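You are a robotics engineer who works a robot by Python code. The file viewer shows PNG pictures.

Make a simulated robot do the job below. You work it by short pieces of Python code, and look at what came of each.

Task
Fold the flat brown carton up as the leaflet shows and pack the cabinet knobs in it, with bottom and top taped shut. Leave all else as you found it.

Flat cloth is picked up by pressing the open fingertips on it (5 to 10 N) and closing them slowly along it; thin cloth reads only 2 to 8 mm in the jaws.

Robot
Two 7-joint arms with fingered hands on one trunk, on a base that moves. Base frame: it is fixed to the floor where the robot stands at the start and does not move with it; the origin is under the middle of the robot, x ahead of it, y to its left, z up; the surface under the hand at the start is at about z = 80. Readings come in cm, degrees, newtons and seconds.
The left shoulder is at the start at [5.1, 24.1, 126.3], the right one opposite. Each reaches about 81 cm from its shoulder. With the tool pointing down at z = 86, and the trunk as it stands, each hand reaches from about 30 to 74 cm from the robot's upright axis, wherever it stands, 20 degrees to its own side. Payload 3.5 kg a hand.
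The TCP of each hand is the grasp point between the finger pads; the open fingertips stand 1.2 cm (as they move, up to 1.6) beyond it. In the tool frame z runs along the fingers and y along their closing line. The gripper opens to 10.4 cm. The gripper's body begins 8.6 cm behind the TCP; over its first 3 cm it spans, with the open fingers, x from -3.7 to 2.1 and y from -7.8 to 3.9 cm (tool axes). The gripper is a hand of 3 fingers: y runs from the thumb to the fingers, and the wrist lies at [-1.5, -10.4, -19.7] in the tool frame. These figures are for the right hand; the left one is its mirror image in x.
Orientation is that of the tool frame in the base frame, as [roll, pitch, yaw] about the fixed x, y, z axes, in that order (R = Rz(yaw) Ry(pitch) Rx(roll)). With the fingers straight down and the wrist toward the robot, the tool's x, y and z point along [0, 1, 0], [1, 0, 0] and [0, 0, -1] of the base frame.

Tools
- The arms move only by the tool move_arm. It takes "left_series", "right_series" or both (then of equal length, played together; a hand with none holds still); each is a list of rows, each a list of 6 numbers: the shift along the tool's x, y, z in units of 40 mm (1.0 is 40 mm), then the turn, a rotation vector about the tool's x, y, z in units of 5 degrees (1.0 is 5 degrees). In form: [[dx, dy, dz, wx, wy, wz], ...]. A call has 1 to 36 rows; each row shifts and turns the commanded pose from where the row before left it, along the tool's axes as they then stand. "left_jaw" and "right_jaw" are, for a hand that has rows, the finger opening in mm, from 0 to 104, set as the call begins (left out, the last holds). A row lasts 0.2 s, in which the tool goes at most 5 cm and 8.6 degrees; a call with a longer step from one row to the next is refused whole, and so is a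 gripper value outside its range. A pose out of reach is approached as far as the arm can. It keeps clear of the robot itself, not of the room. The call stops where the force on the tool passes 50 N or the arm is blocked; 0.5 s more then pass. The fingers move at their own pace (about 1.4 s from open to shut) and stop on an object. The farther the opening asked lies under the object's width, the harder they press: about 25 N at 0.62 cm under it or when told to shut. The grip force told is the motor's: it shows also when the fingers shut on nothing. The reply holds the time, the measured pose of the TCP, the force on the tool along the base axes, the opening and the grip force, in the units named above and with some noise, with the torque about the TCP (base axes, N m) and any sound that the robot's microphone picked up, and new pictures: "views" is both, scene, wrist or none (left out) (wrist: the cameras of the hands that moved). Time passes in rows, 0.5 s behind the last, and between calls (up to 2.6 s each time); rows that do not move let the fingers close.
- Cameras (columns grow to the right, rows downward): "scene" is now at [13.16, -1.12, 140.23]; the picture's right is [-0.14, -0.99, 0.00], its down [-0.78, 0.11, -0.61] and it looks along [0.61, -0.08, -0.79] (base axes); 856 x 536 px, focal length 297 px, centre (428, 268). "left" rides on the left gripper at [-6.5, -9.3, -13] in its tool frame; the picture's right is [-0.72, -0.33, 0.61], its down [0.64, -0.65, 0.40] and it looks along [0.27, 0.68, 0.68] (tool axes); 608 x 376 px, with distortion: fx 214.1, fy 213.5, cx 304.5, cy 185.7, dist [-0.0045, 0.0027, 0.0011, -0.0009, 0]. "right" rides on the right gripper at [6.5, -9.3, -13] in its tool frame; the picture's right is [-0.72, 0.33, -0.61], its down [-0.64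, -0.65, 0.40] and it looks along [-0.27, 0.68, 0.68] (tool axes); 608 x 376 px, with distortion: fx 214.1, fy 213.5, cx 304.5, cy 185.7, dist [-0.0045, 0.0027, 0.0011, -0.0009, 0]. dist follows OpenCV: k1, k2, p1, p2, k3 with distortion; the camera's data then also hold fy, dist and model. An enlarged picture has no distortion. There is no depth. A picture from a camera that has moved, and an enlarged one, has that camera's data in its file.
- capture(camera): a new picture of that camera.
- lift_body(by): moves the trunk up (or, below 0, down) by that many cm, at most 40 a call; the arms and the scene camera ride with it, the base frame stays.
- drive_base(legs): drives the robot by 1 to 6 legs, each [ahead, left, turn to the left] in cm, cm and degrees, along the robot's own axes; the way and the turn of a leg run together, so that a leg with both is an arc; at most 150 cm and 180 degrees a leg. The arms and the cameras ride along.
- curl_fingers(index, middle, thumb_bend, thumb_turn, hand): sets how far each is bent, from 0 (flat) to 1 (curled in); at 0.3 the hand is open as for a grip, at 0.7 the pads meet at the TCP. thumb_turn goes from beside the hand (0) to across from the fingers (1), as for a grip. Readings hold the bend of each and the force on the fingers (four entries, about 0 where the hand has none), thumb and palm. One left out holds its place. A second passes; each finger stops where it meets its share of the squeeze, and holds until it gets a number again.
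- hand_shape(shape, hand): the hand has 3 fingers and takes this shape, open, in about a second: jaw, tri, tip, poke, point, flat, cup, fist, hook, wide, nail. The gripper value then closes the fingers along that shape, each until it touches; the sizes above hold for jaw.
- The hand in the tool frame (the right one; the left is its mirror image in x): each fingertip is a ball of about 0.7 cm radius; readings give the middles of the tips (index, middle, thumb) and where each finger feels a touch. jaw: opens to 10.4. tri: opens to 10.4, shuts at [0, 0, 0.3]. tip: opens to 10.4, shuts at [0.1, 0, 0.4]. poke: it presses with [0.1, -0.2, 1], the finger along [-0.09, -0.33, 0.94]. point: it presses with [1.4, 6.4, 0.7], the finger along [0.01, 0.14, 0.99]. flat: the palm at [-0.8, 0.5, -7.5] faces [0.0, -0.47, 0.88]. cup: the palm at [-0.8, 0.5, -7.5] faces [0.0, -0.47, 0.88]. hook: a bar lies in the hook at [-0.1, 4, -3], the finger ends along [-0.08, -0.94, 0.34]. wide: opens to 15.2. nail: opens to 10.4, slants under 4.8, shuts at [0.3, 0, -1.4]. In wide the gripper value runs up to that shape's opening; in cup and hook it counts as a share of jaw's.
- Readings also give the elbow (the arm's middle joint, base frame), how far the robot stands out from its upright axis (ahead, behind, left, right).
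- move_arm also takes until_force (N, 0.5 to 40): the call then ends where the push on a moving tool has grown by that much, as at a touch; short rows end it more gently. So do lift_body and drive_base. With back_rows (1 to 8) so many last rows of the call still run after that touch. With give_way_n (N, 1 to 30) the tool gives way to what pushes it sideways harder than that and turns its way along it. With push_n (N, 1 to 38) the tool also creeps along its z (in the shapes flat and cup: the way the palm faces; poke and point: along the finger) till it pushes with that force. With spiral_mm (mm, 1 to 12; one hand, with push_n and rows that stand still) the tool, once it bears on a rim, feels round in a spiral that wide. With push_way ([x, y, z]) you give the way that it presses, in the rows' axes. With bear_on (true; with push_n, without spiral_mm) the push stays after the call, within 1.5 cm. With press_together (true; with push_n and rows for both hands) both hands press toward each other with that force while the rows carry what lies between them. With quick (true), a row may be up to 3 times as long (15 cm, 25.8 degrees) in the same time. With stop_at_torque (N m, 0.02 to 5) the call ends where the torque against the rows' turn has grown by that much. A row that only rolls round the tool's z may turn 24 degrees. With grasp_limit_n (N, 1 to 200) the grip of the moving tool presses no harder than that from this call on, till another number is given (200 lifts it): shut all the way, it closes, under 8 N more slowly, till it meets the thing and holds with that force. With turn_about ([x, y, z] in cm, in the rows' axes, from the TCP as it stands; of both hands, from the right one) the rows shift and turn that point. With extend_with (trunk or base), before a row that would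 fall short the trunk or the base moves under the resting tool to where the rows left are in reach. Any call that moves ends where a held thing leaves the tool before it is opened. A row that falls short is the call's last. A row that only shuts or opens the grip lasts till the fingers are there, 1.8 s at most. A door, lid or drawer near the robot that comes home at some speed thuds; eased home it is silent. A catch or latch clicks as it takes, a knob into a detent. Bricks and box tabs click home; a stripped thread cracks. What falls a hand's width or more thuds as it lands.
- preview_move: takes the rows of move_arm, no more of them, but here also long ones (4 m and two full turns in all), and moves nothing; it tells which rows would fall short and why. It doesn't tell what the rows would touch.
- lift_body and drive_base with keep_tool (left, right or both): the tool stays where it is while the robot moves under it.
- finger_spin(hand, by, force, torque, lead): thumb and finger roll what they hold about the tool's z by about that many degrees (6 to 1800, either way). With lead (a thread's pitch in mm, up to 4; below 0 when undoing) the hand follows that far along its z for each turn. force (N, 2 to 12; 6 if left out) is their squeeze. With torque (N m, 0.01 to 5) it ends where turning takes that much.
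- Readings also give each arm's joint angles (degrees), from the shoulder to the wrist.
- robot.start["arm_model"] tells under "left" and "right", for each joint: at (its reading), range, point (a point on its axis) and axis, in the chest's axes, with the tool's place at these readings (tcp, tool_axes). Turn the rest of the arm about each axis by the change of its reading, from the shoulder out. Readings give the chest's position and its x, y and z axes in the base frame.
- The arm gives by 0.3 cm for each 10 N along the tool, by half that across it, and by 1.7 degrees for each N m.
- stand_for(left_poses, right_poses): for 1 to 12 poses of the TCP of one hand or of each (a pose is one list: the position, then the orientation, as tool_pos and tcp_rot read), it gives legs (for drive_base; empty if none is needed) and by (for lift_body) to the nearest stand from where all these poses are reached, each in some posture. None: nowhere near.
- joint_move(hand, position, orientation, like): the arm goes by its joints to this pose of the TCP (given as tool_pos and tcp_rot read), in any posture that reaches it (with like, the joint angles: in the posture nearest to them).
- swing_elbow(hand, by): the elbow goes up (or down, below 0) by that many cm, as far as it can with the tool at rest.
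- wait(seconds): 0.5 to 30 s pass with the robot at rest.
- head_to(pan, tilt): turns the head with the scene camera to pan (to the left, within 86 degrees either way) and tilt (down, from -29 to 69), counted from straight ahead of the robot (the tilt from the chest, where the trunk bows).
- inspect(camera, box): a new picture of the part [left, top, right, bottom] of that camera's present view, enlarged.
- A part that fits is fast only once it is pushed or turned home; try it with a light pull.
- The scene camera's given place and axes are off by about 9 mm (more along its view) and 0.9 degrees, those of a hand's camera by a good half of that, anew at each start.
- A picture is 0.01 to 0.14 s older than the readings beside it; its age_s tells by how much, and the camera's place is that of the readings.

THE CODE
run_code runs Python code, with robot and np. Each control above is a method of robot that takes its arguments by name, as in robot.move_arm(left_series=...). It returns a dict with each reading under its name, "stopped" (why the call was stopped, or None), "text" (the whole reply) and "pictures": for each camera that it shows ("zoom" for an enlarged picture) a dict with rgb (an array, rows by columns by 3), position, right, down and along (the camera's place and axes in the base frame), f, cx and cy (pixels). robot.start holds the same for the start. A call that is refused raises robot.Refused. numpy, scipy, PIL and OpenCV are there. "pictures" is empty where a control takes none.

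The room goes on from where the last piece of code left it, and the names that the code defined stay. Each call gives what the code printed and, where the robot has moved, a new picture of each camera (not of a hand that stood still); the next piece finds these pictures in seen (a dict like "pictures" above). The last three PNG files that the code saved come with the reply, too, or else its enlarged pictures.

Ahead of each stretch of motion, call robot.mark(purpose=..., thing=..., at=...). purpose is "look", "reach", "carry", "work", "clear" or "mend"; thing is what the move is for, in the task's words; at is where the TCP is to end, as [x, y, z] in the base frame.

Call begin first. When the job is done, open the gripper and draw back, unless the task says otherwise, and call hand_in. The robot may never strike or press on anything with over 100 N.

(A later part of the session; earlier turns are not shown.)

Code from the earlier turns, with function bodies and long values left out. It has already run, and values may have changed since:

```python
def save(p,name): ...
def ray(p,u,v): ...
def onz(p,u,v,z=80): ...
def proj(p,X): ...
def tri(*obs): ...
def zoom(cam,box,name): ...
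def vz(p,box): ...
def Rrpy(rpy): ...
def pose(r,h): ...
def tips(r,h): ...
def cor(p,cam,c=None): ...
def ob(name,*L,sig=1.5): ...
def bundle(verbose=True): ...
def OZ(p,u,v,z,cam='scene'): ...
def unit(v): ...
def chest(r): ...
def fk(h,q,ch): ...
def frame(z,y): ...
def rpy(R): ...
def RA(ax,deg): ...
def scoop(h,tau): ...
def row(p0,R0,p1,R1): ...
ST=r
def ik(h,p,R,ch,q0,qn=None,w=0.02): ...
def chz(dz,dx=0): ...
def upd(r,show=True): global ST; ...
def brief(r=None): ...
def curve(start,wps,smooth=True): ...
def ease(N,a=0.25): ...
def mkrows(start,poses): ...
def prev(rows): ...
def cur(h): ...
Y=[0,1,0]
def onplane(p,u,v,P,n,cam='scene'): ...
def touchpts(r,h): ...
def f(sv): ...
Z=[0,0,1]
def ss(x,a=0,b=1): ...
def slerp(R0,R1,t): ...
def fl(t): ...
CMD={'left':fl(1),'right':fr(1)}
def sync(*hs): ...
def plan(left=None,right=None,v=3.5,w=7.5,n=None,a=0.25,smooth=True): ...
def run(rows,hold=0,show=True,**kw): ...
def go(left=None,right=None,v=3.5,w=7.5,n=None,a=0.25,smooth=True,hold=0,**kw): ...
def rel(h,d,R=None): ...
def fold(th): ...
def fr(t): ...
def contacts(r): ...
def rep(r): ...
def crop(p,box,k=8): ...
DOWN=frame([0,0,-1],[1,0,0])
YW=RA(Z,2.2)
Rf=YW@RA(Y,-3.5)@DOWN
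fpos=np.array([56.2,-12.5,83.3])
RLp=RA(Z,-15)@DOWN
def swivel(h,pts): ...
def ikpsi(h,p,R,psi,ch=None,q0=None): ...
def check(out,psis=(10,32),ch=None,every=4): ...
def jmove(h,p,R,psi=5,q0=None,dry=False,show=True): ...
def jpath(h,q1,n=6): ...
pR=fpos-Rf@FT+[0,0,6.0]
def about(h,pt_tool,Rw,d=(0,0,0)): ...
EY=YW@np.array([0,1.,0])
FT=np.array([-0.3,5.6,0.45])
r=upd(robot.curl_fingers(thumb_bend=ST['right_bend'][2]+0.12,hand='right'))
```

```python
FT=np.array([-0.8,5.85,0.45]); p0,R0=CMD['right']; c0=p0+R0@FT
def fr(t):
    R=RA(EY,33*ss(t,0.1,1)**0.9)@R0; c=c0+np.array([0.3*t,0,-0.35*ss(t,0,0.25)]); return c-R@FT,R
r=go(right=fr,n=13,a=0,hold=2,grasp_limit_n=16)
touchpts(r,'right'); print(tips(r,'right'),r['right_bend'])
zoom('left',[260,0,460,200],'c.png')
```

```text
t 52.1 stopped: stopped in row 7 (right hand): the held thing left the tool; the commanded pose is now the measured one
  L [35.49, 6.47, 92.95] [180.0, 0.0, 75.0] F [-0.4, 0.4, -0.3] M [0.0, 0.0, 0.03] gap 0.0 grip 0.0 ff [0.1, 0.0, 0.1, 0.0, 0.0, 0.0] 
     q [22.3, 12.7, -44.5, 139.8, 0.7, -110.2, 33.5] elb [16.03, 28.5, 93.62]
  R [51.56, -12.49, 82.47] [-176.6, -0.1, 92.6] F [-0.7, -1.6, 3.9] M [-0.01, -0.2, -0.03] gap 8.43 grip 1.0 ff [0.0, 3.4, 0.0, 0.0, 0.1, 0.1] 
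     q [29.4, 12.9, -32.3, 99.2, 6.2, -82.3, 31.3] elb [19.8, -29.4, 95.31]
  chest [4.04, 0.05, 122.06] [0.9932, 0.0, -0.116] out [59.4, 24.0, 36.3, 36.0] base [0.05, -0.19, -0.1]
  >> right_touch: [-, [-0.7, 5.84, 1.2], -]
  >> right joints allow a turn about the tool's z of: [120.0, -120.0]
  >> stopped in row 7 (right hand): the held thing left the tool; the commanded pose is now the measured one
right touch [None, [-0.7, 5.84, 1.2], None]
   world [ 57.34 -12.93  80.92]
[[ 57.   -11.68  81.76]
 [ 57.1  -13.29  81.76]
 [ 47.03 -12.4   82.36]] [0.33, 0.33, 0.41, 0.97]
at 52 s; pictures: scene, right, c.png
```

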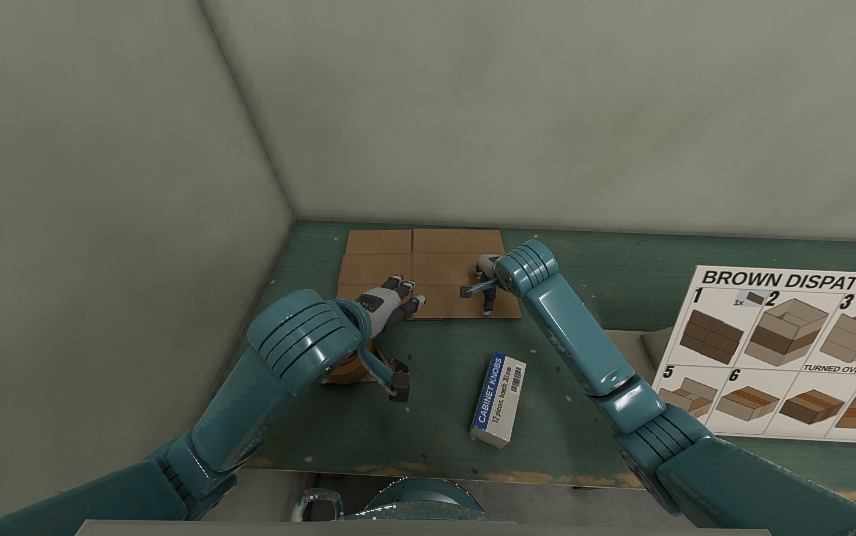

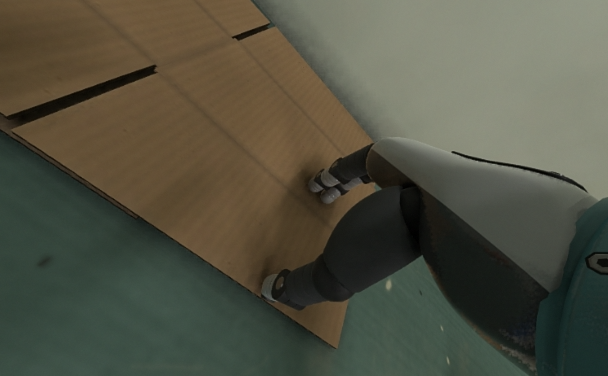

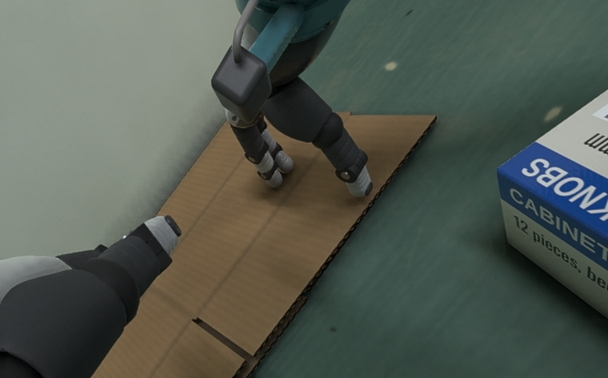

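```python
robot.mark(purpose='mend',thing='long flap of the carton',at=[51.2,-12.5,81.4])
r=upd(robot.curl_fingers(thumb_bend=0.31,hand='right'),False)
print(tips(r,'right'))
p0,R0=CMD['right']; c0=p0+R0@FT
Rb=YW@RA(Y,-4.6)@DOWN
r=go(right=[(c0+[0,0,-0.55]-Rb@FT,Rb)],n=4,a=0.2,hold=1,grasp_limit_n=200)
touchpts(r,'right'); print(tips(r,'right'),r['right_bend'])
zr7=zoom('right',[0,90,320,340],'b.png'); zl7=zoom('left',[320,50,440,140],'c.png')
```

```text
[[ 56.81 -11.66  81.7 ]
 [ 57.   -13.3   81.62]
 [ 45.44 -12.77  82.61]]
t 54.3 stopped: None
  L [35.42, 6.42, 92.9] [179.9, 0.0, 75.0] F [0.0, 0.8, -0.5] M [0.01, 0.01, 0.02] gap 0.0 grip 0.2 ff [0.0, 0.1, 0.0, 0.1, 0.0, 0.0] 
     q [22.3, 12.7, -44.5, 139.8, 0.7, -110.1, 33.5] elb [16.03, 28.5, 93.62]
  R [51.45, -12.5, 81.62] [174.5, -0.1, 92.3] F [-2.0, -1.1, 9.5] M [-0.04, -0.52, -0.1] gap 9.91 grip 4.9 ff [0.2, 9.4, 0.0, 0.0, 0.2, 0.0] 
     q [23.5, 14.6, -33.5, 102.5, -1.4, -72.6, 34.9] elb [16.87, -30.11, 94.19]
  chest [4.07, 0.06, 122.02] [0.9934, -0.0001, -0.1151] out [58.7, 24.0, 36.3, 36.9] base [0.05, -0.19, -0.1]
  >> right_touch: [-, [-0.77, 5.56, 1.11], -]
  >> right joints allow a turn about the tool's z of: [60.0, -150.0]
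right touch [None, [-0.77, 5.56, 1.11], None]
   world [ 57.12 -13.04  81.05]
[[ 56.94 -11.72  81.76]
 [ 57.03 -13.47  81.86]
 [ 45.71 -12.75  80.93]] [0.33, 0.34, 0.31, 0.97]
at 54 s; pictures: scene, right, b.png, c.png
```

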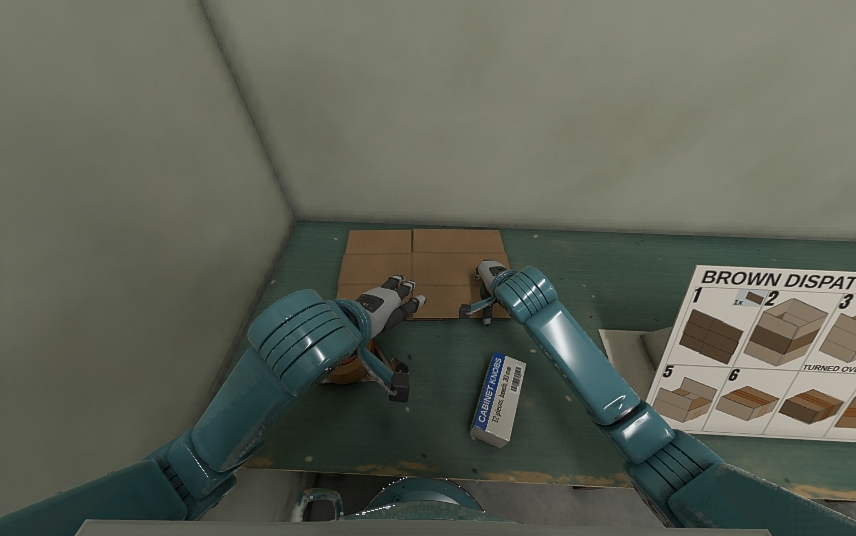

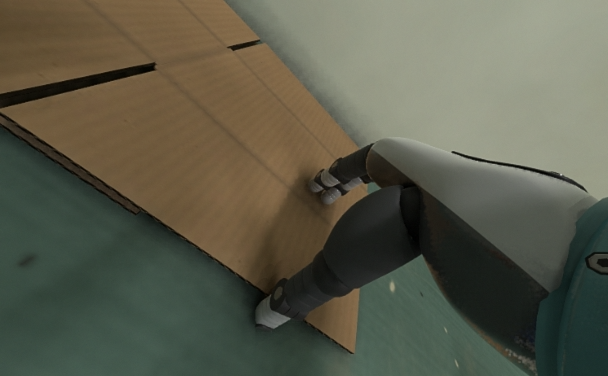

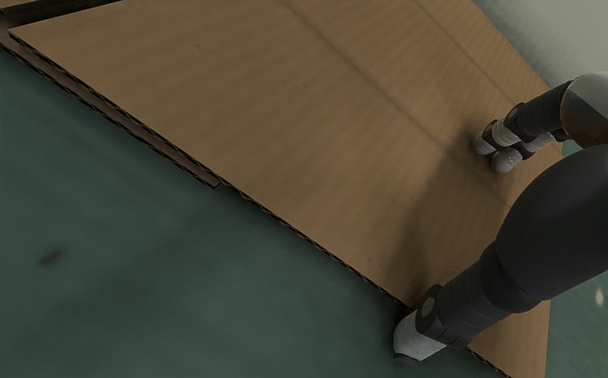

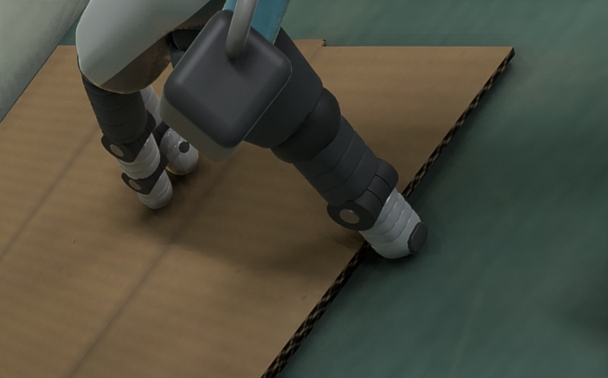

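```python
robot.mark(purpose='work',thing='long flap of the carton',at=[51.8,-12.5,84.5])
r=go(right=[about('right',FT,RA(EY,-0.5),[0,0,-0.35])],n=2,a=0,show=False)
r=upd(robot.curl_fingers(thumb_bend=0.5,hand='right'))
touchpts(r,'right'); print(tips(r,'right'),r['right_bend'])
zl7=zoom('left',[320,50,440,140],'a.png')
```

```text
t 56.1 stopped: None
  L [35.37, 6.43, 92.92] [179.9, 0.0, 75.0] F [-0.2, 0.6, 0.1] M [0.0, -0.02, -0.01] gap 0.0 grip 0.1 ff [0.0, 0.0, 0.0, 0.0, 0.0, 0.1] 
     q [22.3, 12.7, -44.5, 139.8, 0.7, -110.1, 33.5] elb [16.03, 28.5, 93.62]
  R [51.52, -12.38, 81.51] [174.1, 0.0, 92.1] F [-6.4, -2.1, 16.6] M [-0.07, -0.43, -0.03] gap 9.71 grip 10.4 ff [0.3, 12.2, 0.0, 0.1, 7.0, 0.0] 
     q [23.1, 14.6, -33.7, 102.6, -2.2, -72.0, 35.3] elb [16.82, -30.28, 94.17]
  chest [3.96, -0.13, 122.05] [0.9934, 0.0, -0.1145] out [58.7, 24.0, 36.3, 36.8] base [0.05, -0.19, -0.1]
  >> left_mean force: [-0.1, 0.0, 0.2]
  >> right_mean force: [-5.54, -1.99, 16.15]
  >> right_touch: [[0.62, 5.51, 0.99], [-0.94, 5.7, 1.1], [0.28, -5.75, 0.44]]
right touch [[0.62, 5.51, 0.99], [-0.94, 5.7, 1.1], [0.28, -5.75, 0.44]]
   world [ 57.08 -11.56  81.09]
   world [ 57.33 -13.11  81.  ]
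   world [ 45.84 -12.31  80.48]
[[ 57.01 -11.62  81.69]
 [ 57.07 -13.3   81.75]
 [ 46.09 -12.67  80.7 ]] [0.33, 0.33, 0.37, 0.98]
at 56 s; pictures: scene, a.png
```

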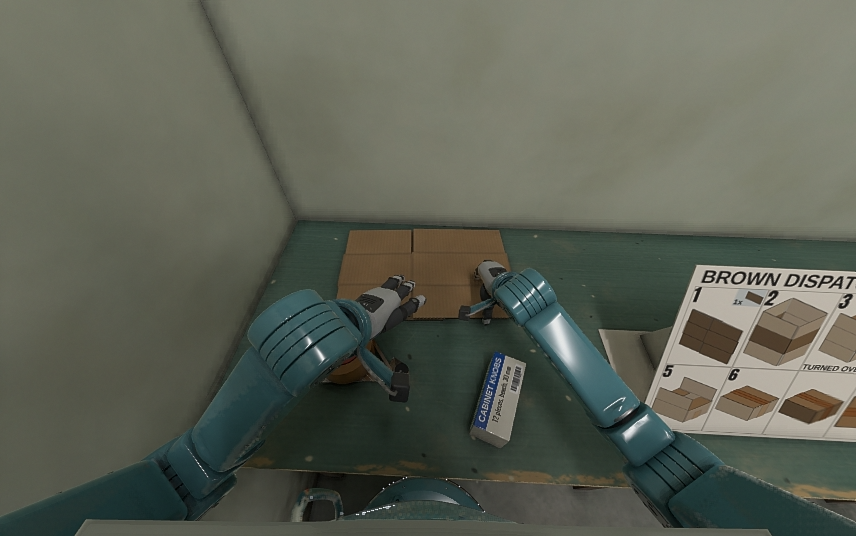

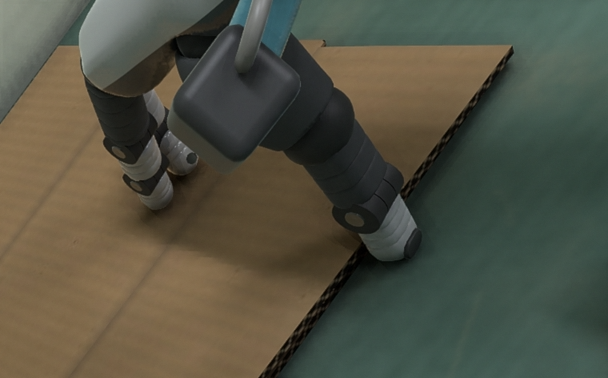

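```python
r=go(right=[about('right',FT,RA(EY,6.0),[0.05,0,-0.1])],n=5,a=0.2,hold=2)
touchpts(r,'right'); print(tips(r,'right'),r['right_bend'])
zl7=zoom('left',[320,50,440,140],'a.png'); zr7=zoom('right',[0,90,320,340],'b.png')
```

```text
t 57.6 stopped: None
  L [35.39, 6.44, 92.92] [179.9, 0.0, 75.0] F [-0.8, -0.3, 0.6] M [0.0, 0.02, -0.05] gap 0.0 grip 0.0 ff [0.1, 0.1, 0.0, 0.0, 0.1, 0.1] 
     q [22.3, 12.7, -44.5, 139.8, 0.7, -110.1, 33.5] elb [16.03, 28.5, 93.62]
  R [51.48, -12.45, 82.0] [179.2, 0.0, 92.3] F [-5.4, -1.6, 14.3] M [-0.11, -1.0, 0.0] gap 9.61 grip 9.4 ff [0.2, 15.9, 0.1, 0.0, 3.0, 0.0] 
     q [26.5, 13.6, -32.8, 100.7, 2.4, -77.6, 32.9] elb [18.52, -29.55, 94.5]
  chest [3.98, -0.12, 122.05] [0.9934, 0.0, -0.1147] out [59.2, 24.0, 36.3, 36.3] base [0.05, -0.19, -0.1]
  >> left_mean force: [-0.45, -0.06, 0.08]
  >> right_mean force: [-4.46, -0.43, 14.6]
  >> right_touch: [-, [-0.74, 5.92, 1.05], [0.05, -4.79, 0.2]]
  >> right joints allow a turn about the tool's z of: [80.0, -130.0]
right touch [None, [-0.74, 5.92, 1.05], [0.05, -4.79, 0.2]]
   world [ 57.44 -12.95  81.03]
   world [ 46.7  -12.59  81.73]
[[ 57.12 -11.65  81.75]
 [ 57.22 -13.32  81.85]
 [ 46.08 -12.47  81.62]] [0.31, 0.32, 0.38, 0.97]
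at 58 s; pictures: scene, right, a.png, b.png
```

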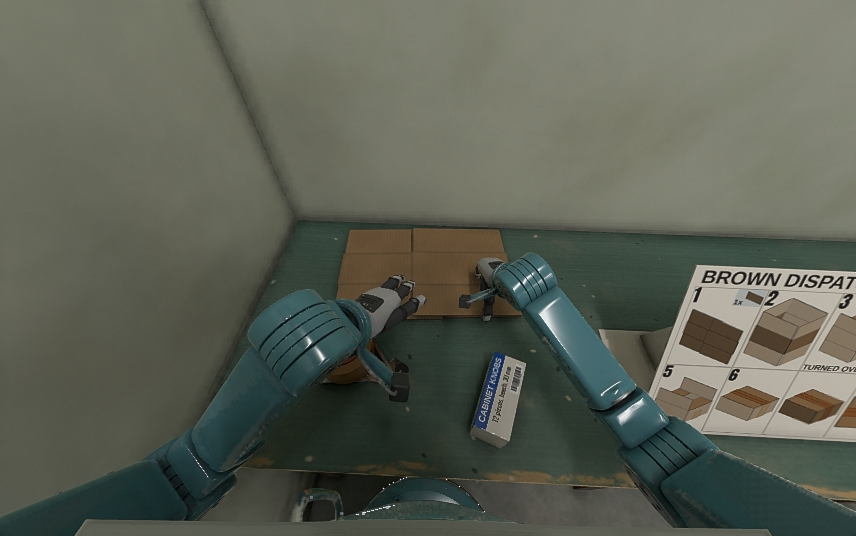

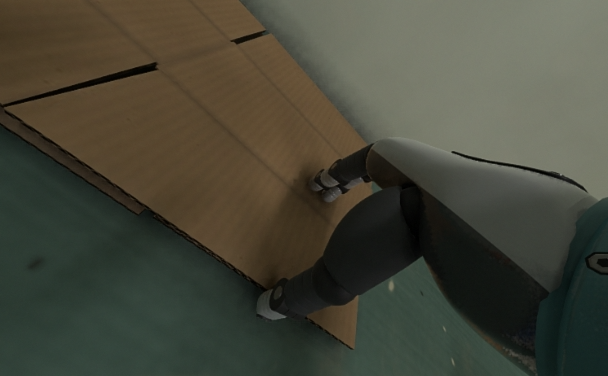

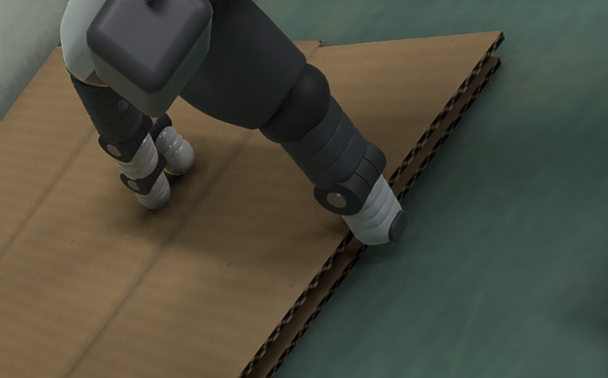

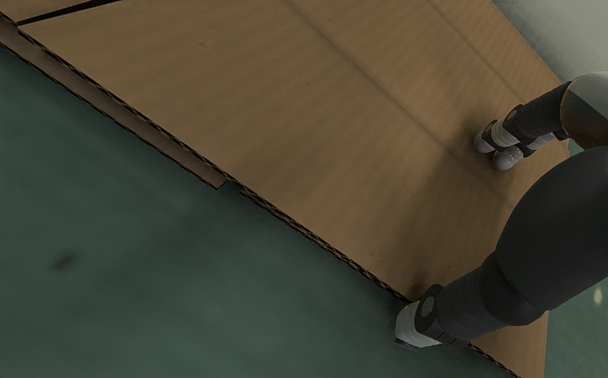

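```python
r=upd(robot.curl_fingers(thumb_bend=0.52,hand='right'))
touchpts(r,'right'); print(tips(r,'right'),r['right_bend'])
if r['right_finger forces'][4]>5:
    r=go(right=[about('right',FT,RA(EY,9.0),[0.1,0,0])],n=5,a=0.2,hold=2)
    touchpts(r,'right'); print(tips(r,'right'),r['right_bend'])
zl7=zoom('left',[300,30,440,140],'a.png')
```

```text
t 58.5 stopped: None
  L [35.4, 6.45, 92.92] [179.9, 0.0, 75.0] F [0.0, -0.3, 0.1] M [0.0, 0.01, 0.01] gap 0.0 grip 0.0 ff [0.1, 0.1, 0.0, 0.0, 0.0, 0.1] 
     q [22.3, 12.7, -44.5, 139.8, 0.7, -110.1, 33.5] elb [16.03, 28.5, 93.62]
  R [51.52, -12.29, 81.99] [179.3, -0.1, 92.4] F [-5.0, -0.1, 13.3] M [-0.06, -0.99, 0.06] gap 8.9 grip 10.8 ff [0.6, 14.0, 0.1, 0.0, 8.0, 0.0] 
     q [26.5, 13.5, -32.9, 100.7, 2.5, -77.6, 32.9] elb [18.52, -29.55, 94.5]
  chest [3.99, -0.11, 122.05] [0.9934, 0.0, -0.1148] out [59.3, 24.0, 36.3, 36.3] base [0.05, -0.19, -0.1]
  >> left_mean force: [-0.06, 0.01, 0.17]
  >> right_mean force: [-4.77, -0.28, 13.71]
  >> right_touch: [[0.67, 5.87, 0.88], [-0.73, 6.54, 0.97], [0.3, -4.08, 0.41]]
right touch [[0.67, 5.87, 0.88], [-0.73, 6.54, 0.97], [0.3, -4.08, 0.41]]
   world [ 57.37 -11.37  81.18]
   world [ 58.1  -12.74  81.1 ]
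   world [ 47.44 -12.16  81.53]
[[ 57.33 -11.46  81.75]
 [ 57.73 -13.13  81.88]
 [ 46.98 -12.29  81.65]] [0.3, 0.28, 0.5, 0.97]
t 60.0 stopped: stopped in row 6 (right hand): the held thing left the tool; the commanded pose is now the measured one
  L [35.5, 6.43, 92.95] [179.9, 0.1, 75.0] F [-0.1, -0.3, 0.3] M [0.0, 0.01, 0.01] gap 0.0 grip 0.1 ff [0.0, 0.1, 0.0, 0.0, 0.1, 0.0] 
     q [22.5, 12.6, -44.5, 139.9, 0.7, -110.4, 33.5] elb [16.63, 28.93, 93.29]
  R [52.3, -12.29, 82.69] [-174.2, -0.1, 92.4] F [0.9, 0.6, 2.0] M [-0.01, -0.12, -0.05] gap 7.91 grip 1.4 ff [0.0, 2.4, 0.0, 0.0, 0.0, 0.1] 
     q [33.3, 13.4, -34.0, 96.2, 9.6, -84.1, 32.6] elb [21.5, -29.84, 96.09]
  chest [4.21, 0.06, 122.0] [0.9932, 0.0, -0.1166] out [60.0, 24.0, 36.2, 36.4] base [0.05, -0.19, -0.1]
  >> right_touch: [-, [-0.67, 5.3, 1.33], -]
  >> right joints allow a turn about the tool's z of: [110.0, -110.0]
  >> stopped in row 6 (right hand): the held thing left the tool; the commanded pose is now the measured one
right touch [None, [-0.67, 5.3, 1.33], None]
   world [ 57.46 -12.74  80.83]
[[ 57.92 -11.51  81.87]
 [ 57.4  -13.18  81.7 ]
 [ 48.65 -12.26  82.73]] [0.31, 0.36, 0.48, 0.98]
at 60 s; pictures: scene, right, a.png
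```

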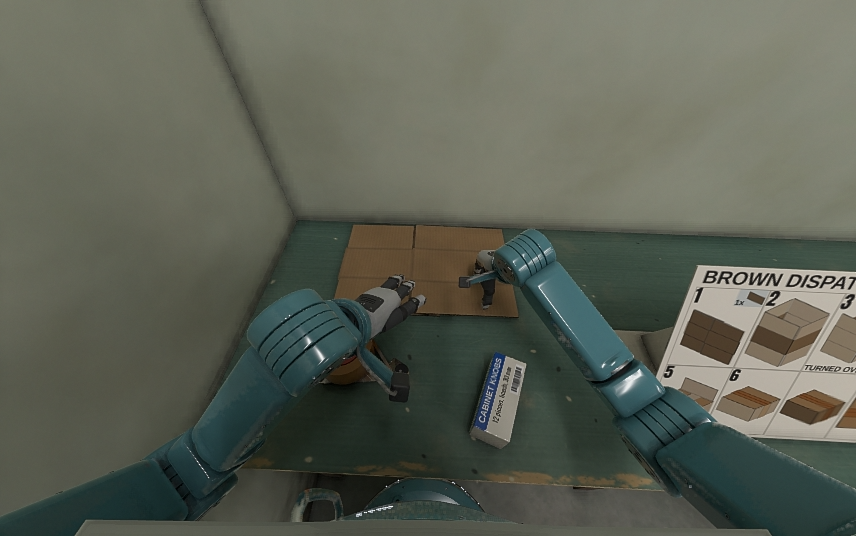

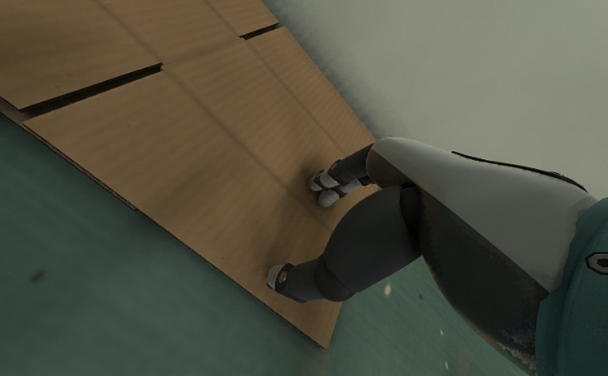

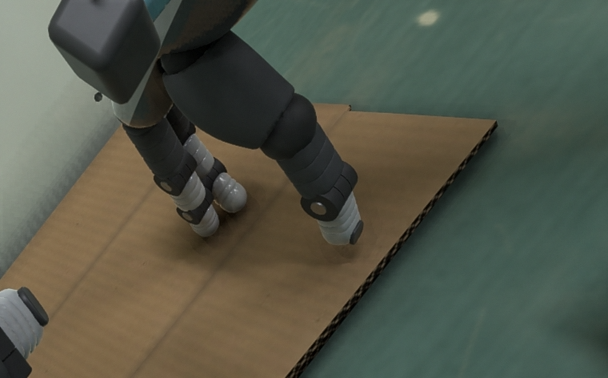

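```python
z8=zoom('scene',[320,200,540,335],'a.png')
```

```text
at 60 s; pictures: a.png
```

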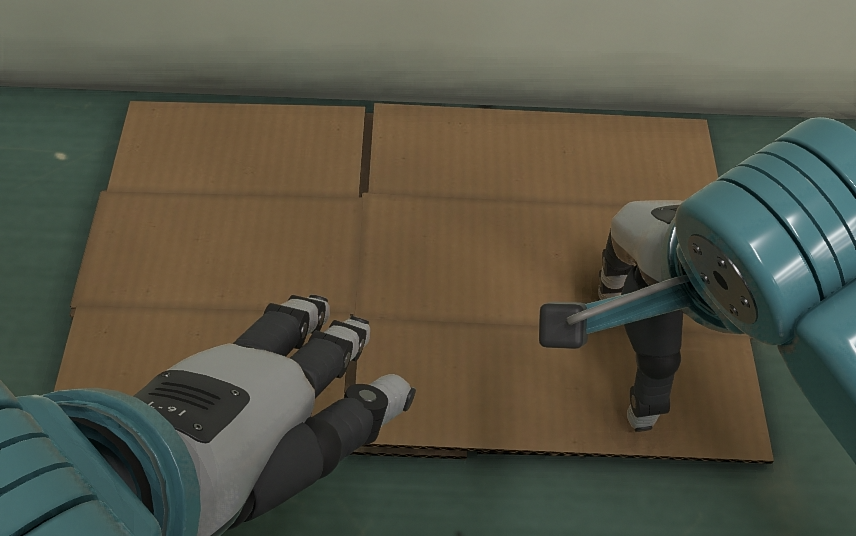

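```python
for n,(u,v,z) in dict(fL=(130,101,80.6),fB1=(373,103,81.05),fR=(707,119,81.05),Lfar=(101,191,80.6),Lnear=(71,307,80.6),Be2=(773,460,81.05),Bmid=(560,452,81.05),Dslot=(467,456,80.3),Bh=(400,319,81.05),Bh2=(730,332,81.05),w1=(10,86,80),w2=(400,101,80),w3=(780,116,80)).items(): print(n,OZ(z8,u,v,z))
print(tips(ST,'right'))
```

```text
fL [75.28 20.86 80.6 ]
fB1 [75.04  3.59 81.05]
fR [ 74.02 -19.84  81.05]
Lfar [66.55 21.28 80.6 ]
Lnear [56.9  21.31 80.6 ]
Be2 [ 46.85 -19.58  81.05]
Bmid [47.12 -7.83 81.05]
Dslot [47.2  -2.72 80.3 ]
Bh [56.1   1.24 81.05]
Bh2 [ 55.56 -18.57  81.05]
w1 [77.28 30.   80.  ]
w2 [76.44  1.72 80.  ]
w3 [ 75.58 -25.51  80.  ]
[[ 57.92 -11.51  81.87]
 [ 57.4  -13.18  81.7 ]
 [ 48.65 -12.26  82.73]]
at 60 s; pictures: none, as the robot has not moved
```

```python
robot.mark(purpose='mend',thing='long flap of the carton',at=[53,-12.3,81.7])
r=upd(robot.curl_fingers(index=0.33,middle=0.33,thumb_bend=0.33,hand='right'),False)
print(r['right_fingertips'])
YW=RA(Z,-1.9); EY=YW@np.array([0,1.,0]); EX=YW@np.array([1.,0,0])
Rb=YW@RA(Y,-6.0)@DOWN
TH=np.array(r['right_fingertips'][2])
r=go(right=[(np.array([45.9,-12.3,82.6])-slerp(CMD['right'][1],Rb,.5)@TH,slerp(CMD['right'][1],Rb,.5)),(np.array([45.9,-12.3,80.92])-Rb@TH,Rb)],n=5,a=0.2,show=False)
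print(tips(r,'right'),r['right_finger forces'])
r=go(right=[rel('right',EX*3.6)],v=0.3,a=0,until_force=5)
touchpts(r,'right'); print(tips(r,'right'),r['right_bend'])
z8=zoom('scene',[320,200,540,335],'a.png')
```

```text
[[0.65, 5.44, 0.38], [-1.1, 5.24, 0.46], [-0.07, -5.55, 0.29]]
[[ 56.74 -11.82  81.93]
 [ 56.87 -13.55  81.91]
 [ 45.75 -12.04  80.85]] [0.0, 0.5, 0.0, 0.1, 0.0, 0.0]
t 65.3 stopped: stopped in row 11 (right hand): the force on the tool changed by as much as was asked; the commanded pose now lies on the row's line, as far along as the tool got
  L [35.5, 6.44, 92.92] [180.0, 0.0, 75.0] F [-0.6, -0.7, -0.2] M [0.0, -0.02, -0.01] gap 0.0 grip 0.0 ff [0.0, 0.0, 0.0, 0.0, 0.1, 0.0] 
     q [22.4, 12.7, -44.5, 139.9, 0.7, -110.3, 33.5] elb [16.19, 29.09, 93.7]
  R [53.69, -12.36, 81.7] [174.4, -0.3, 88.0] F [-3.0, 1.4, -0.3] M [-0.05, -0.02, -0.06] gap 9.6 grip 1.9 ff [0.1, 0.7, 0.1, 0.0, 3.1, 0.0] 
     q [27.8, 13.7, -35.5, 97.9, -2.7, -73.4, 40.1] elb [19.17, -29.44, 95.17]
  chest [4.2, 0.06, 122.01] [0.9932, 0.0, -0.1163] out [60.7, 24.0, 36.3, 36.4] base [0.05, -0.19, -0.1]
  >> right_touch: [-, [-0.6, 5.58, 1.14], [0.1, -4.92, 0.22]]
  >> right joints allow a turn about the tool's z of: [120.0, -140.0]
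  >> stopped in row 11 (right hand): the force on the tool changed by as much as was asked; the commanded pose now lies on the row's line, as far along as the tool got
right touch [None, [-0.6, 5.58, 1.14], [0.1, -4.92, 0.22]]
   world [ 59.33 -13.15  81.11]
   world [ 48.82 -12.09  81.  ]
[[ 59.16 -11.9   81.86]
 [ 59.05 -13.61  81.82]
 [ 48.17 -12.11  80.81]] [0.33, 0.34, 0.34, 0.97]
at 65 s; pictures: scene, right, a.png
```

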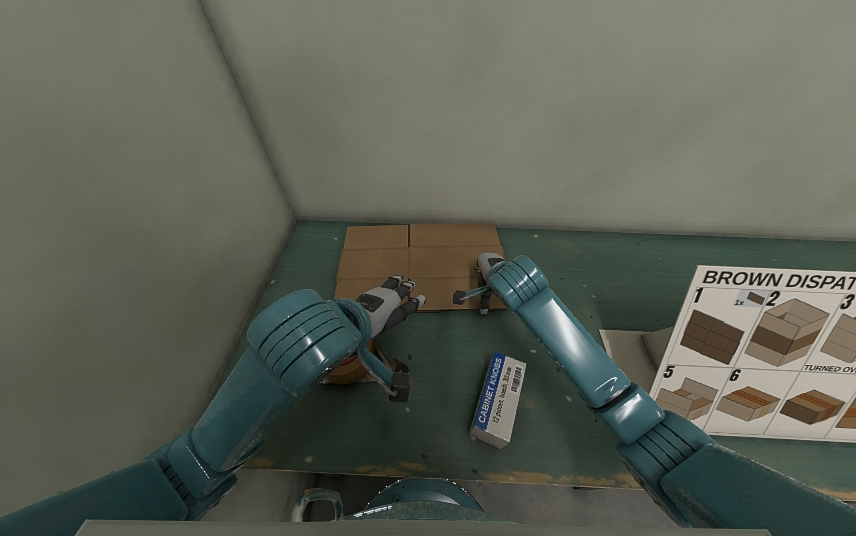

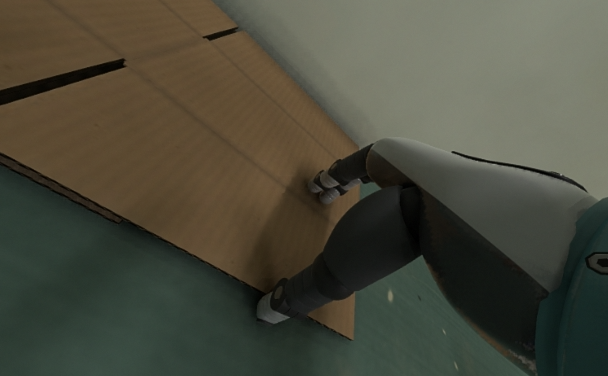

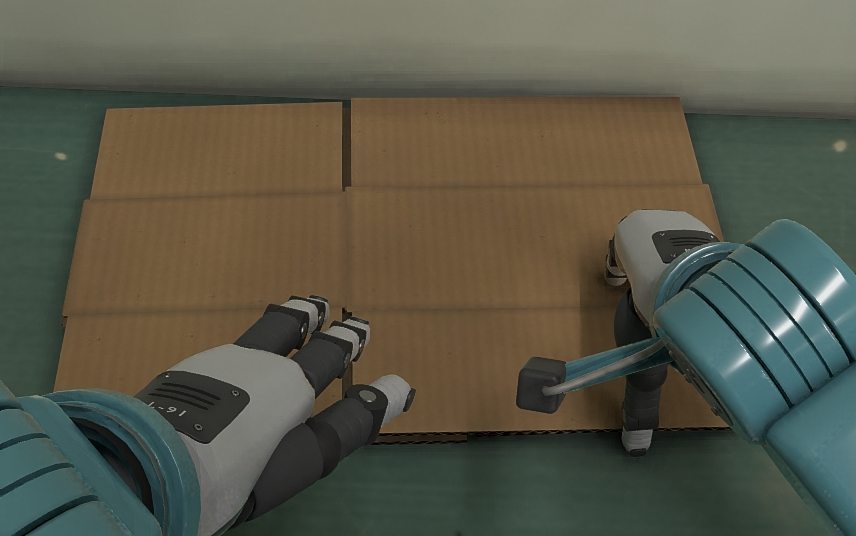

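```python
robot.mark(purpose='work',thing='long flap of the carton',at=[53.9,-12.3,83])
FT=np.array([-0.8,5.4,0.45])
r=go(right=[about('right',FT,RA(EY,1.3),[0.1,0,-0.9])],n=3,a=0,show=False)
r=upd(robot.curl_fingers(thumb_bend=0.7,hand='right'))
touchpts(r,'right'); print(tips(r,'right'),r['right_bend'])
if r['right_finger forces'][4]>5:
    r=go(right=[about('right',FT,RA(EY,8.0),[0.1,0,-0.1])],n=6,a=0.2,hold=2)
    touchpts(r,'right'); print(tips(r,'right'),r['right_bend'])
zl7=zoom('left',[300,30,440,140],'a.png')
```

```text
t 67.4 stopped: None
  L [35.39, 6.58, 93.03] [179.9, 0.1, 75.0] F [0.6, -0.6, 0.2] M [-0.02, -0.01, 0.0] gap 0.0 grip 0.1 ff [0.0, 0.1, 0.0, 0.1, 0.0, 0.1] 
     q [22.4, 12.7, -44.5, 139.8, 0.7, -110.2, 33.5] elb [16.19, 29.09, 93.7]
  R [53.83, -12.31, 81.73] [174.1, -0.4, 88.6] F [-7.7, 2.1, 11.8] M [-0.09, -0.72, 0.26] gap 9.85 grip 9.4 ff [0.1, 12.2, 0.0, 0.0, 6.8, 0.1] 
     q [27.9, 13.7, -35.6, 97.3, -2.8, -72.5, 39.8] elb [19.0, -29.71, 94.67]
  chest [3.98, 0.1, 121.97] [0.9934, 0.0001, -0.1151] out [60.7, 24.0, 36.3, 36.4] base [0.04, -0.19, -0.1]
  >> left_mean force: [-0.07, -0.09, 0.18]
  >> right_mean force: [-4.76, 0.08, 9.78]
  >> right_touch: [-, [-0.79, 5.65, 1.29], [0.06, -5.16, 0.06]]
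right touch [None, [-0.79, 5.65, 1.29], [0.06, -5.16, 0.06]]
   world [ 59.56 -13.24  81.02]
   world [ 48.71 -12.12  81.14]
[[ 59.44 -11.84  81.88]
 [ 59.2  -13.68  81.63]
 [ 48.21 -12.22  81.01]] [0.32, 0.34, 0.37, 0.98]
t 69.0 stopped: None
  L [35.38, 6.56, 93.03] [179.9, 0.0, 75.0] F [-1.2, 1.2, 0.1] M [0.02, -0.03, 0.0] gap 0.0 grip 0.1 ff [0.0, 0.1, 0.1, 0.0, 0.0, 0.1] 
     q [22.4, 12.7, -44.5, 139.9, 0.7, -110.2, 33.5] elb [16.19, 29.09, 93.7]
  R [54.0, -12.35, 82.41] [-178.3, -0.4, 88.5] F [-6.1, 2.5, 12.4] M [-0.09, -0.94, 0.3] gap 9.77 grip 11.2 ff [0.0, 14.6, 0.0, 0.0, 7.0, 0.0] 
     q [32.9, 11.9, -33.9, 93.6, 4.2, -79.8, 36.0] elb [21.28, -28.81, 96.2]
  chest [3.98, 0.09, 121.97] [0.9934, -0.0001, -0.1151] out [61.4, 24.0, 36.3, 35.5] base [0.05, -0.19, -0.1]
  >> left_mean force: [-0.27, -0.04, 0.24]
  >> right_mean force: [-6.28, 2.46, 13.23]
  >> right_touch: [-, [-0.74, 5.6, 1.35], [0.03, -5.09, 0.21]]
  >> right joints allow a turn about the tool's z of: [100.0, -110.0]
right touch [None, [-0.74, 5.6, 1.35], [0.03, -5.09, 0.21]]
   world [ 59.54 -13.22  80.89]
   world [ 48.91 -12.19  82.35]
[[ 59.58 -11.88  81.82]
 [ 59.26 -13.73  81.62]
 [ 48.34 -12.25  82.44]] [0.32, 0.34, 0.37, 0.98]
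at 69 s; pictures: scene, right, a.png
```

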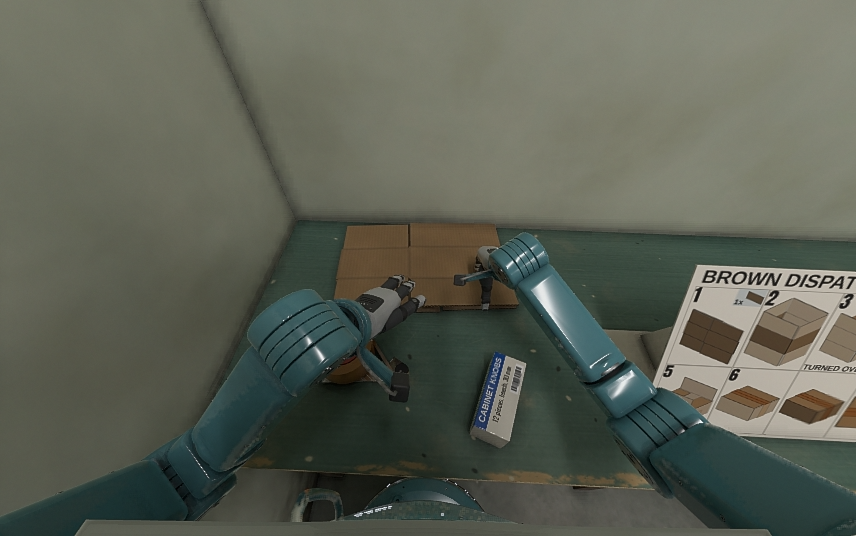

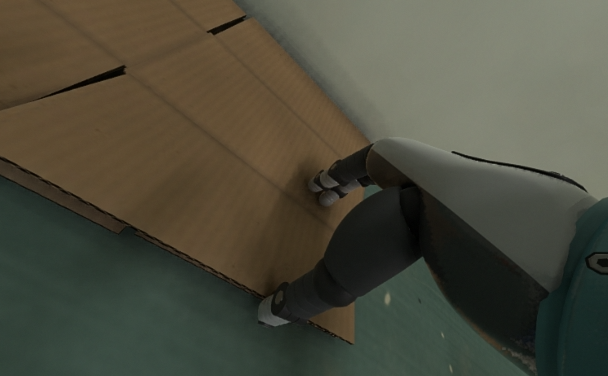

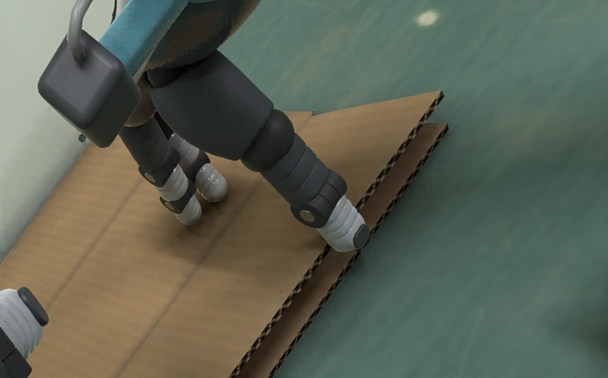

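```python
r=go(right=[about('right',FT,RA(EY,7.0),[0.1,0,0])],n=5,a=0.2,hold=2)
touchpts(r,'right'); print(tips(r,'right'),r['right_bend'])
if not r['stopped'] and r['right_finger forces'][4]>5:
    r=go(right=[about('right',FT,RA(EY,6.0),[0.1,0,0])],n=4,a=0.2,hold=2)
    touchpts(r,'right'); print(tips(r,'right'),r['right_bend'])
zl7=zoom('left',[240,20,460,260],'a.png'); z9=zoom('scene',[330,200,540,335],'b.png')
```

```text
t 70.2 stopped: stopped in row 4 (right hand): the held thing left the tool; the commanded pose is now the measured one
  L [35.46, 6.31, 92.92] [179.9, 0.1, 75.0] F [0.7, 0.0, 0.0] M [0.03, 0.01, 0.0] gap 0.0 grip 0.1 ff [0.0, 0.0, 0.0, 0.0, 0.0, 0.1] 
     q [22.4, 12.6, -44.5, 139.9, 0.7, -110.3, 33.5] elb [16.26, 28.64, 93.29]
  R [54.36, -12.3, 82.98] [-175.0, -0.6, 88.7] F [0.1, 0.6, 0.6] M [-0.01, -0.02, -0.02] gap 8.69 grip 0.7 ff [0.3, 0.0, 0.0, 0.1, 0.0, 0.1] 
     q [36.8, 12.8, -35.4, 90.9, 9.3, -82.2, 36.5] elb [23.47, -29.01, 97.32]
  chest [4.12, -0.05, 121.95] [0.9932, -0.0001, -0.1164] out [62.7, 24.0, 36.2, 36.1] base [0.05, -0.19, -0.1]
  >> right joints allow a turn about the tool's z of: [90.0, -100.0]
  >> stopped in row 4 (right hand): the held thing left the tool; the commanded pose is now the measured one
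right touch None
'NoneType' object is not iterable
[[ 59.81 -11.82  82.13]
 [ 60.47 -13.4   82.32]
 [ 49.67 -12.07  83.02]] [0.33, 0.29, 0.37, 0.98]
at 70 s; pictures: scene, right, a.png, b.png
```

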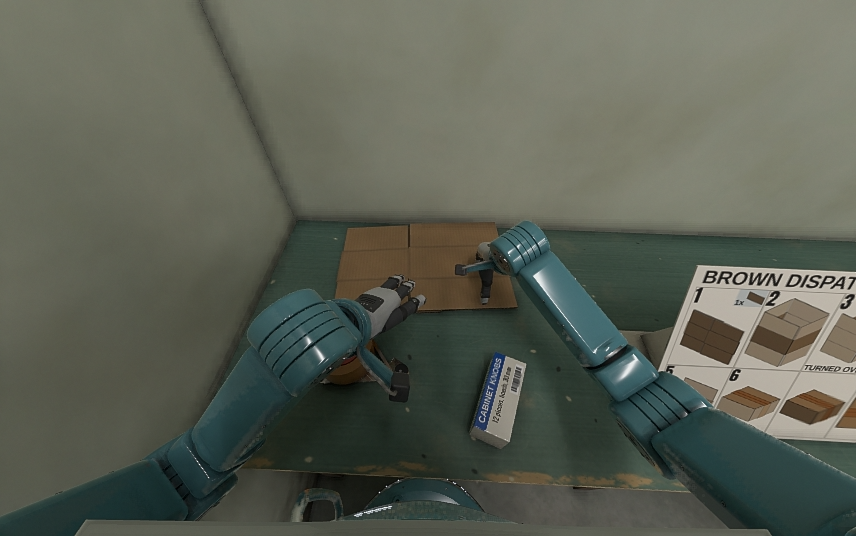

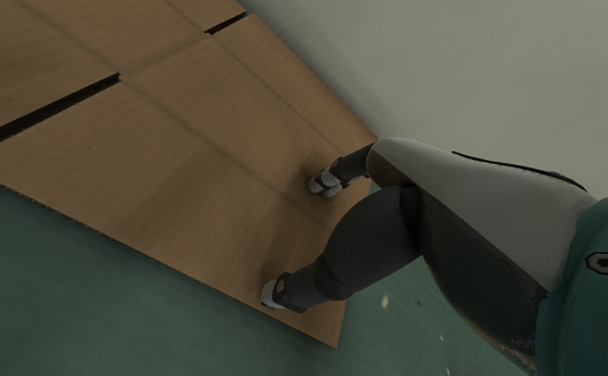

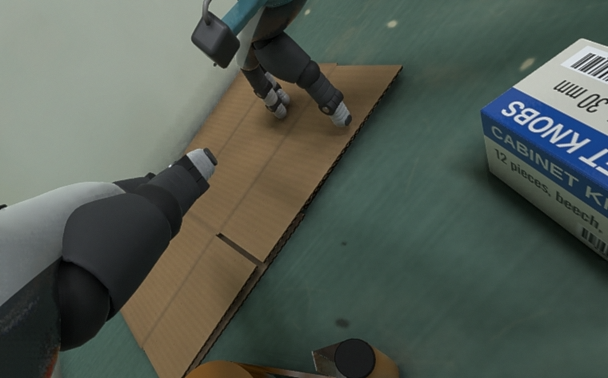

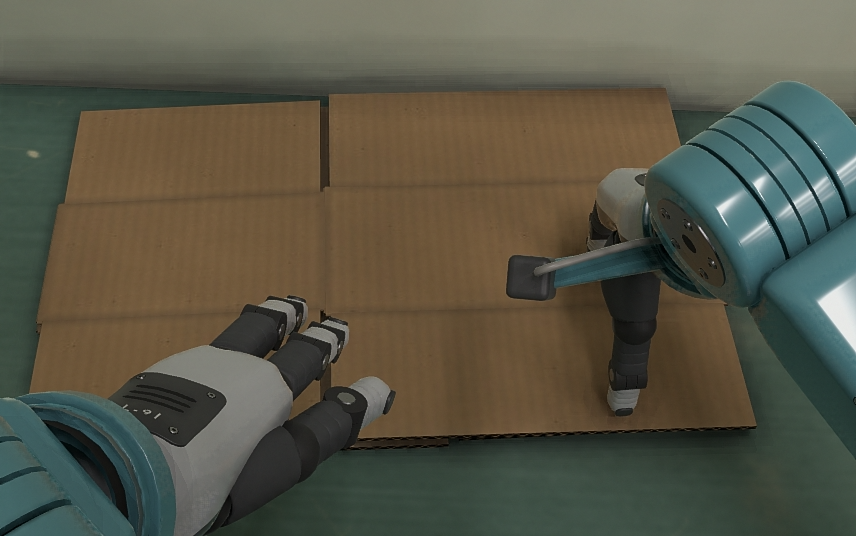

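```python
for n,(u,v,z) in dict(fL=(81,112,80.6),fB1=(329,94,81.05),fR=(666,88,81.05),Be2=(756,427,81.05),Bmid=(400,436,81.05),Dslot=(447,445,80.3),slot=(325,320,81.05)).items(): print(n,OZ(z9,u,v,z))
sync()
LM=np.array(ST['left_fingertips'][1]); print(ST['left_fingertips'])
RLp=RA(Z,-8)@DOWN
def Lt(t,R=None):
    R=RLp if R is None else R; return (np.array(t,float)-R@LM,R)
rows,out=plan(left=[Lt([45.8,4.0,85]),Lt([46.8,3.4,80.98])],v=2.5); check(out,psis=(20,35)); prev(rows)
robot.mark(purpose='reach',thing='lower layer of the carton',at=list(Lt([49,3.4,81])[0]))
r=run(rows,show=False); print(tips(r,'left'),r['left_finger forces'],r['left_elbow'])
r=go(left=[rel('left',[3.6,0.6,0])],v=0.35,a=0,until_force=4)
touchpts(r,'left'); print(tips(r,'left'))
z9=zoom('scene',[330,200,540,335],'b.png'); zoom('right',[0,40,260,260],'a.png')
```

```text
fL [73.81 22.18 80.6 ]
fB1 [75.58  5.2  81.05]
fR [ 76.82 -18.38  81.05]
Be2 [ 49.18 -19.79  81.05]
Bmid [48.21 -0.09 81.05]
Dslot [48.14 -2.7  80.3 ]
slot [56.03  4.44 81.05]
[[-1.25, 9.59, -2.45], [1.11, 10.64, -1.97], [-4.0, 5.77, -4.65]]
l 3 psi 20 [35.1  4.7 84.9] [ 16  15 -52 129 -10 -96  43]  elb [12.4 29.8 92.7] wr [ 25.    7.9 104.6]
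l 6 psi 20 [36.1  3.8 79. ] [ 14  16 -54 118 -13 -84  48]  elb [11.5 29.9 92.5] wr [26.   6.7 98.7]
l 3 psi 35 [35.1  4.7 84.9] [ 27  22 -64 129  -3 -97  57]  elb [17.4 33.1 95.1] wr [ 25.    7.9 104.6]
l 6 psi 35 [36.1  3.8 79. ] [ 25  22 -66 118  -7 -86  61]  elb [16.4 32.7 94.6] wr [26.   6.7 98.7]
every row is in reach
left fingertips at the last pose, as now bent (base frame): [[45.5, 1.5, 81.4], [46.8, 3.6, 81.1], [41.2, -0.7, 83.7]]
[[45.42  1.57 81.57]
 [46.79  3.77 81.11]
 [41.26 -0.66 83.73]] [0.0, 0.0, 0.1, 0.0, 0.0, 0.0] [10.52, 29.46, 92.1]
t 74.7 stopped: stopped in row 10 (left hand): the force on the tool changed by as much as was asked; the commanded pose now lies on the row's line, as far along as the tool got
  L [38.67, 4.41, 79.03] [179.8, -0.4, 82.2] F [-2.2, 0.0, -1.2] M [-0.01, 0.04, 0.02] gap 0.0 grip 0.0 ff [0.0, 1.6, 0.0, 0.1, 0.0, 0.1] 
     q [14.8, 13.8, -50.1, 114.6, -10.9, -82.4, 44.4] elb [12.31, 29.02, 92.4]
  R [54.33, -12.3, 82.96] [-174.6, -0.6, 88.6] F [0.4, 1.0, -0.5] M [-0.01, 0.0, -0.02] gap 8.61 grip 0.0 ff [0.0, 0.1, 0.0, 0.0, 0.0, 0.0] 
     q [36.9, 12.7, -35.4, 90.8, 9.5, -82.4, 36.4] elb [23.47, -29.01, 97.32]
  chest [4.12, -0.04, 121.95] [0.9932, 0.0, -0.1163] out [62.3, 24.0, 35.8, 36.1] base [0.05, -0.19, -0.1]
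  >> left_touch: [-, [1.06, 11.14, -1.8], -]
  >> left joints allow a turn about the tool's z of: [190.0, -40.0]
  >> stopped in row 10 (left hand): the force on the tool changed by as much as was asked; the commanded pose now lies on the row's line, as far along as the tool got
left touch [None, [1.06, 11.14, -1.8], None]
   world [49.84  3.94 80.88]
[[47.99  1.85 81.5 ]
 [49.4   4.05 80.86]
 [43.82 -0.37 83.67]]
at 75 s; pictures: scene, left, b.png, a.png
```

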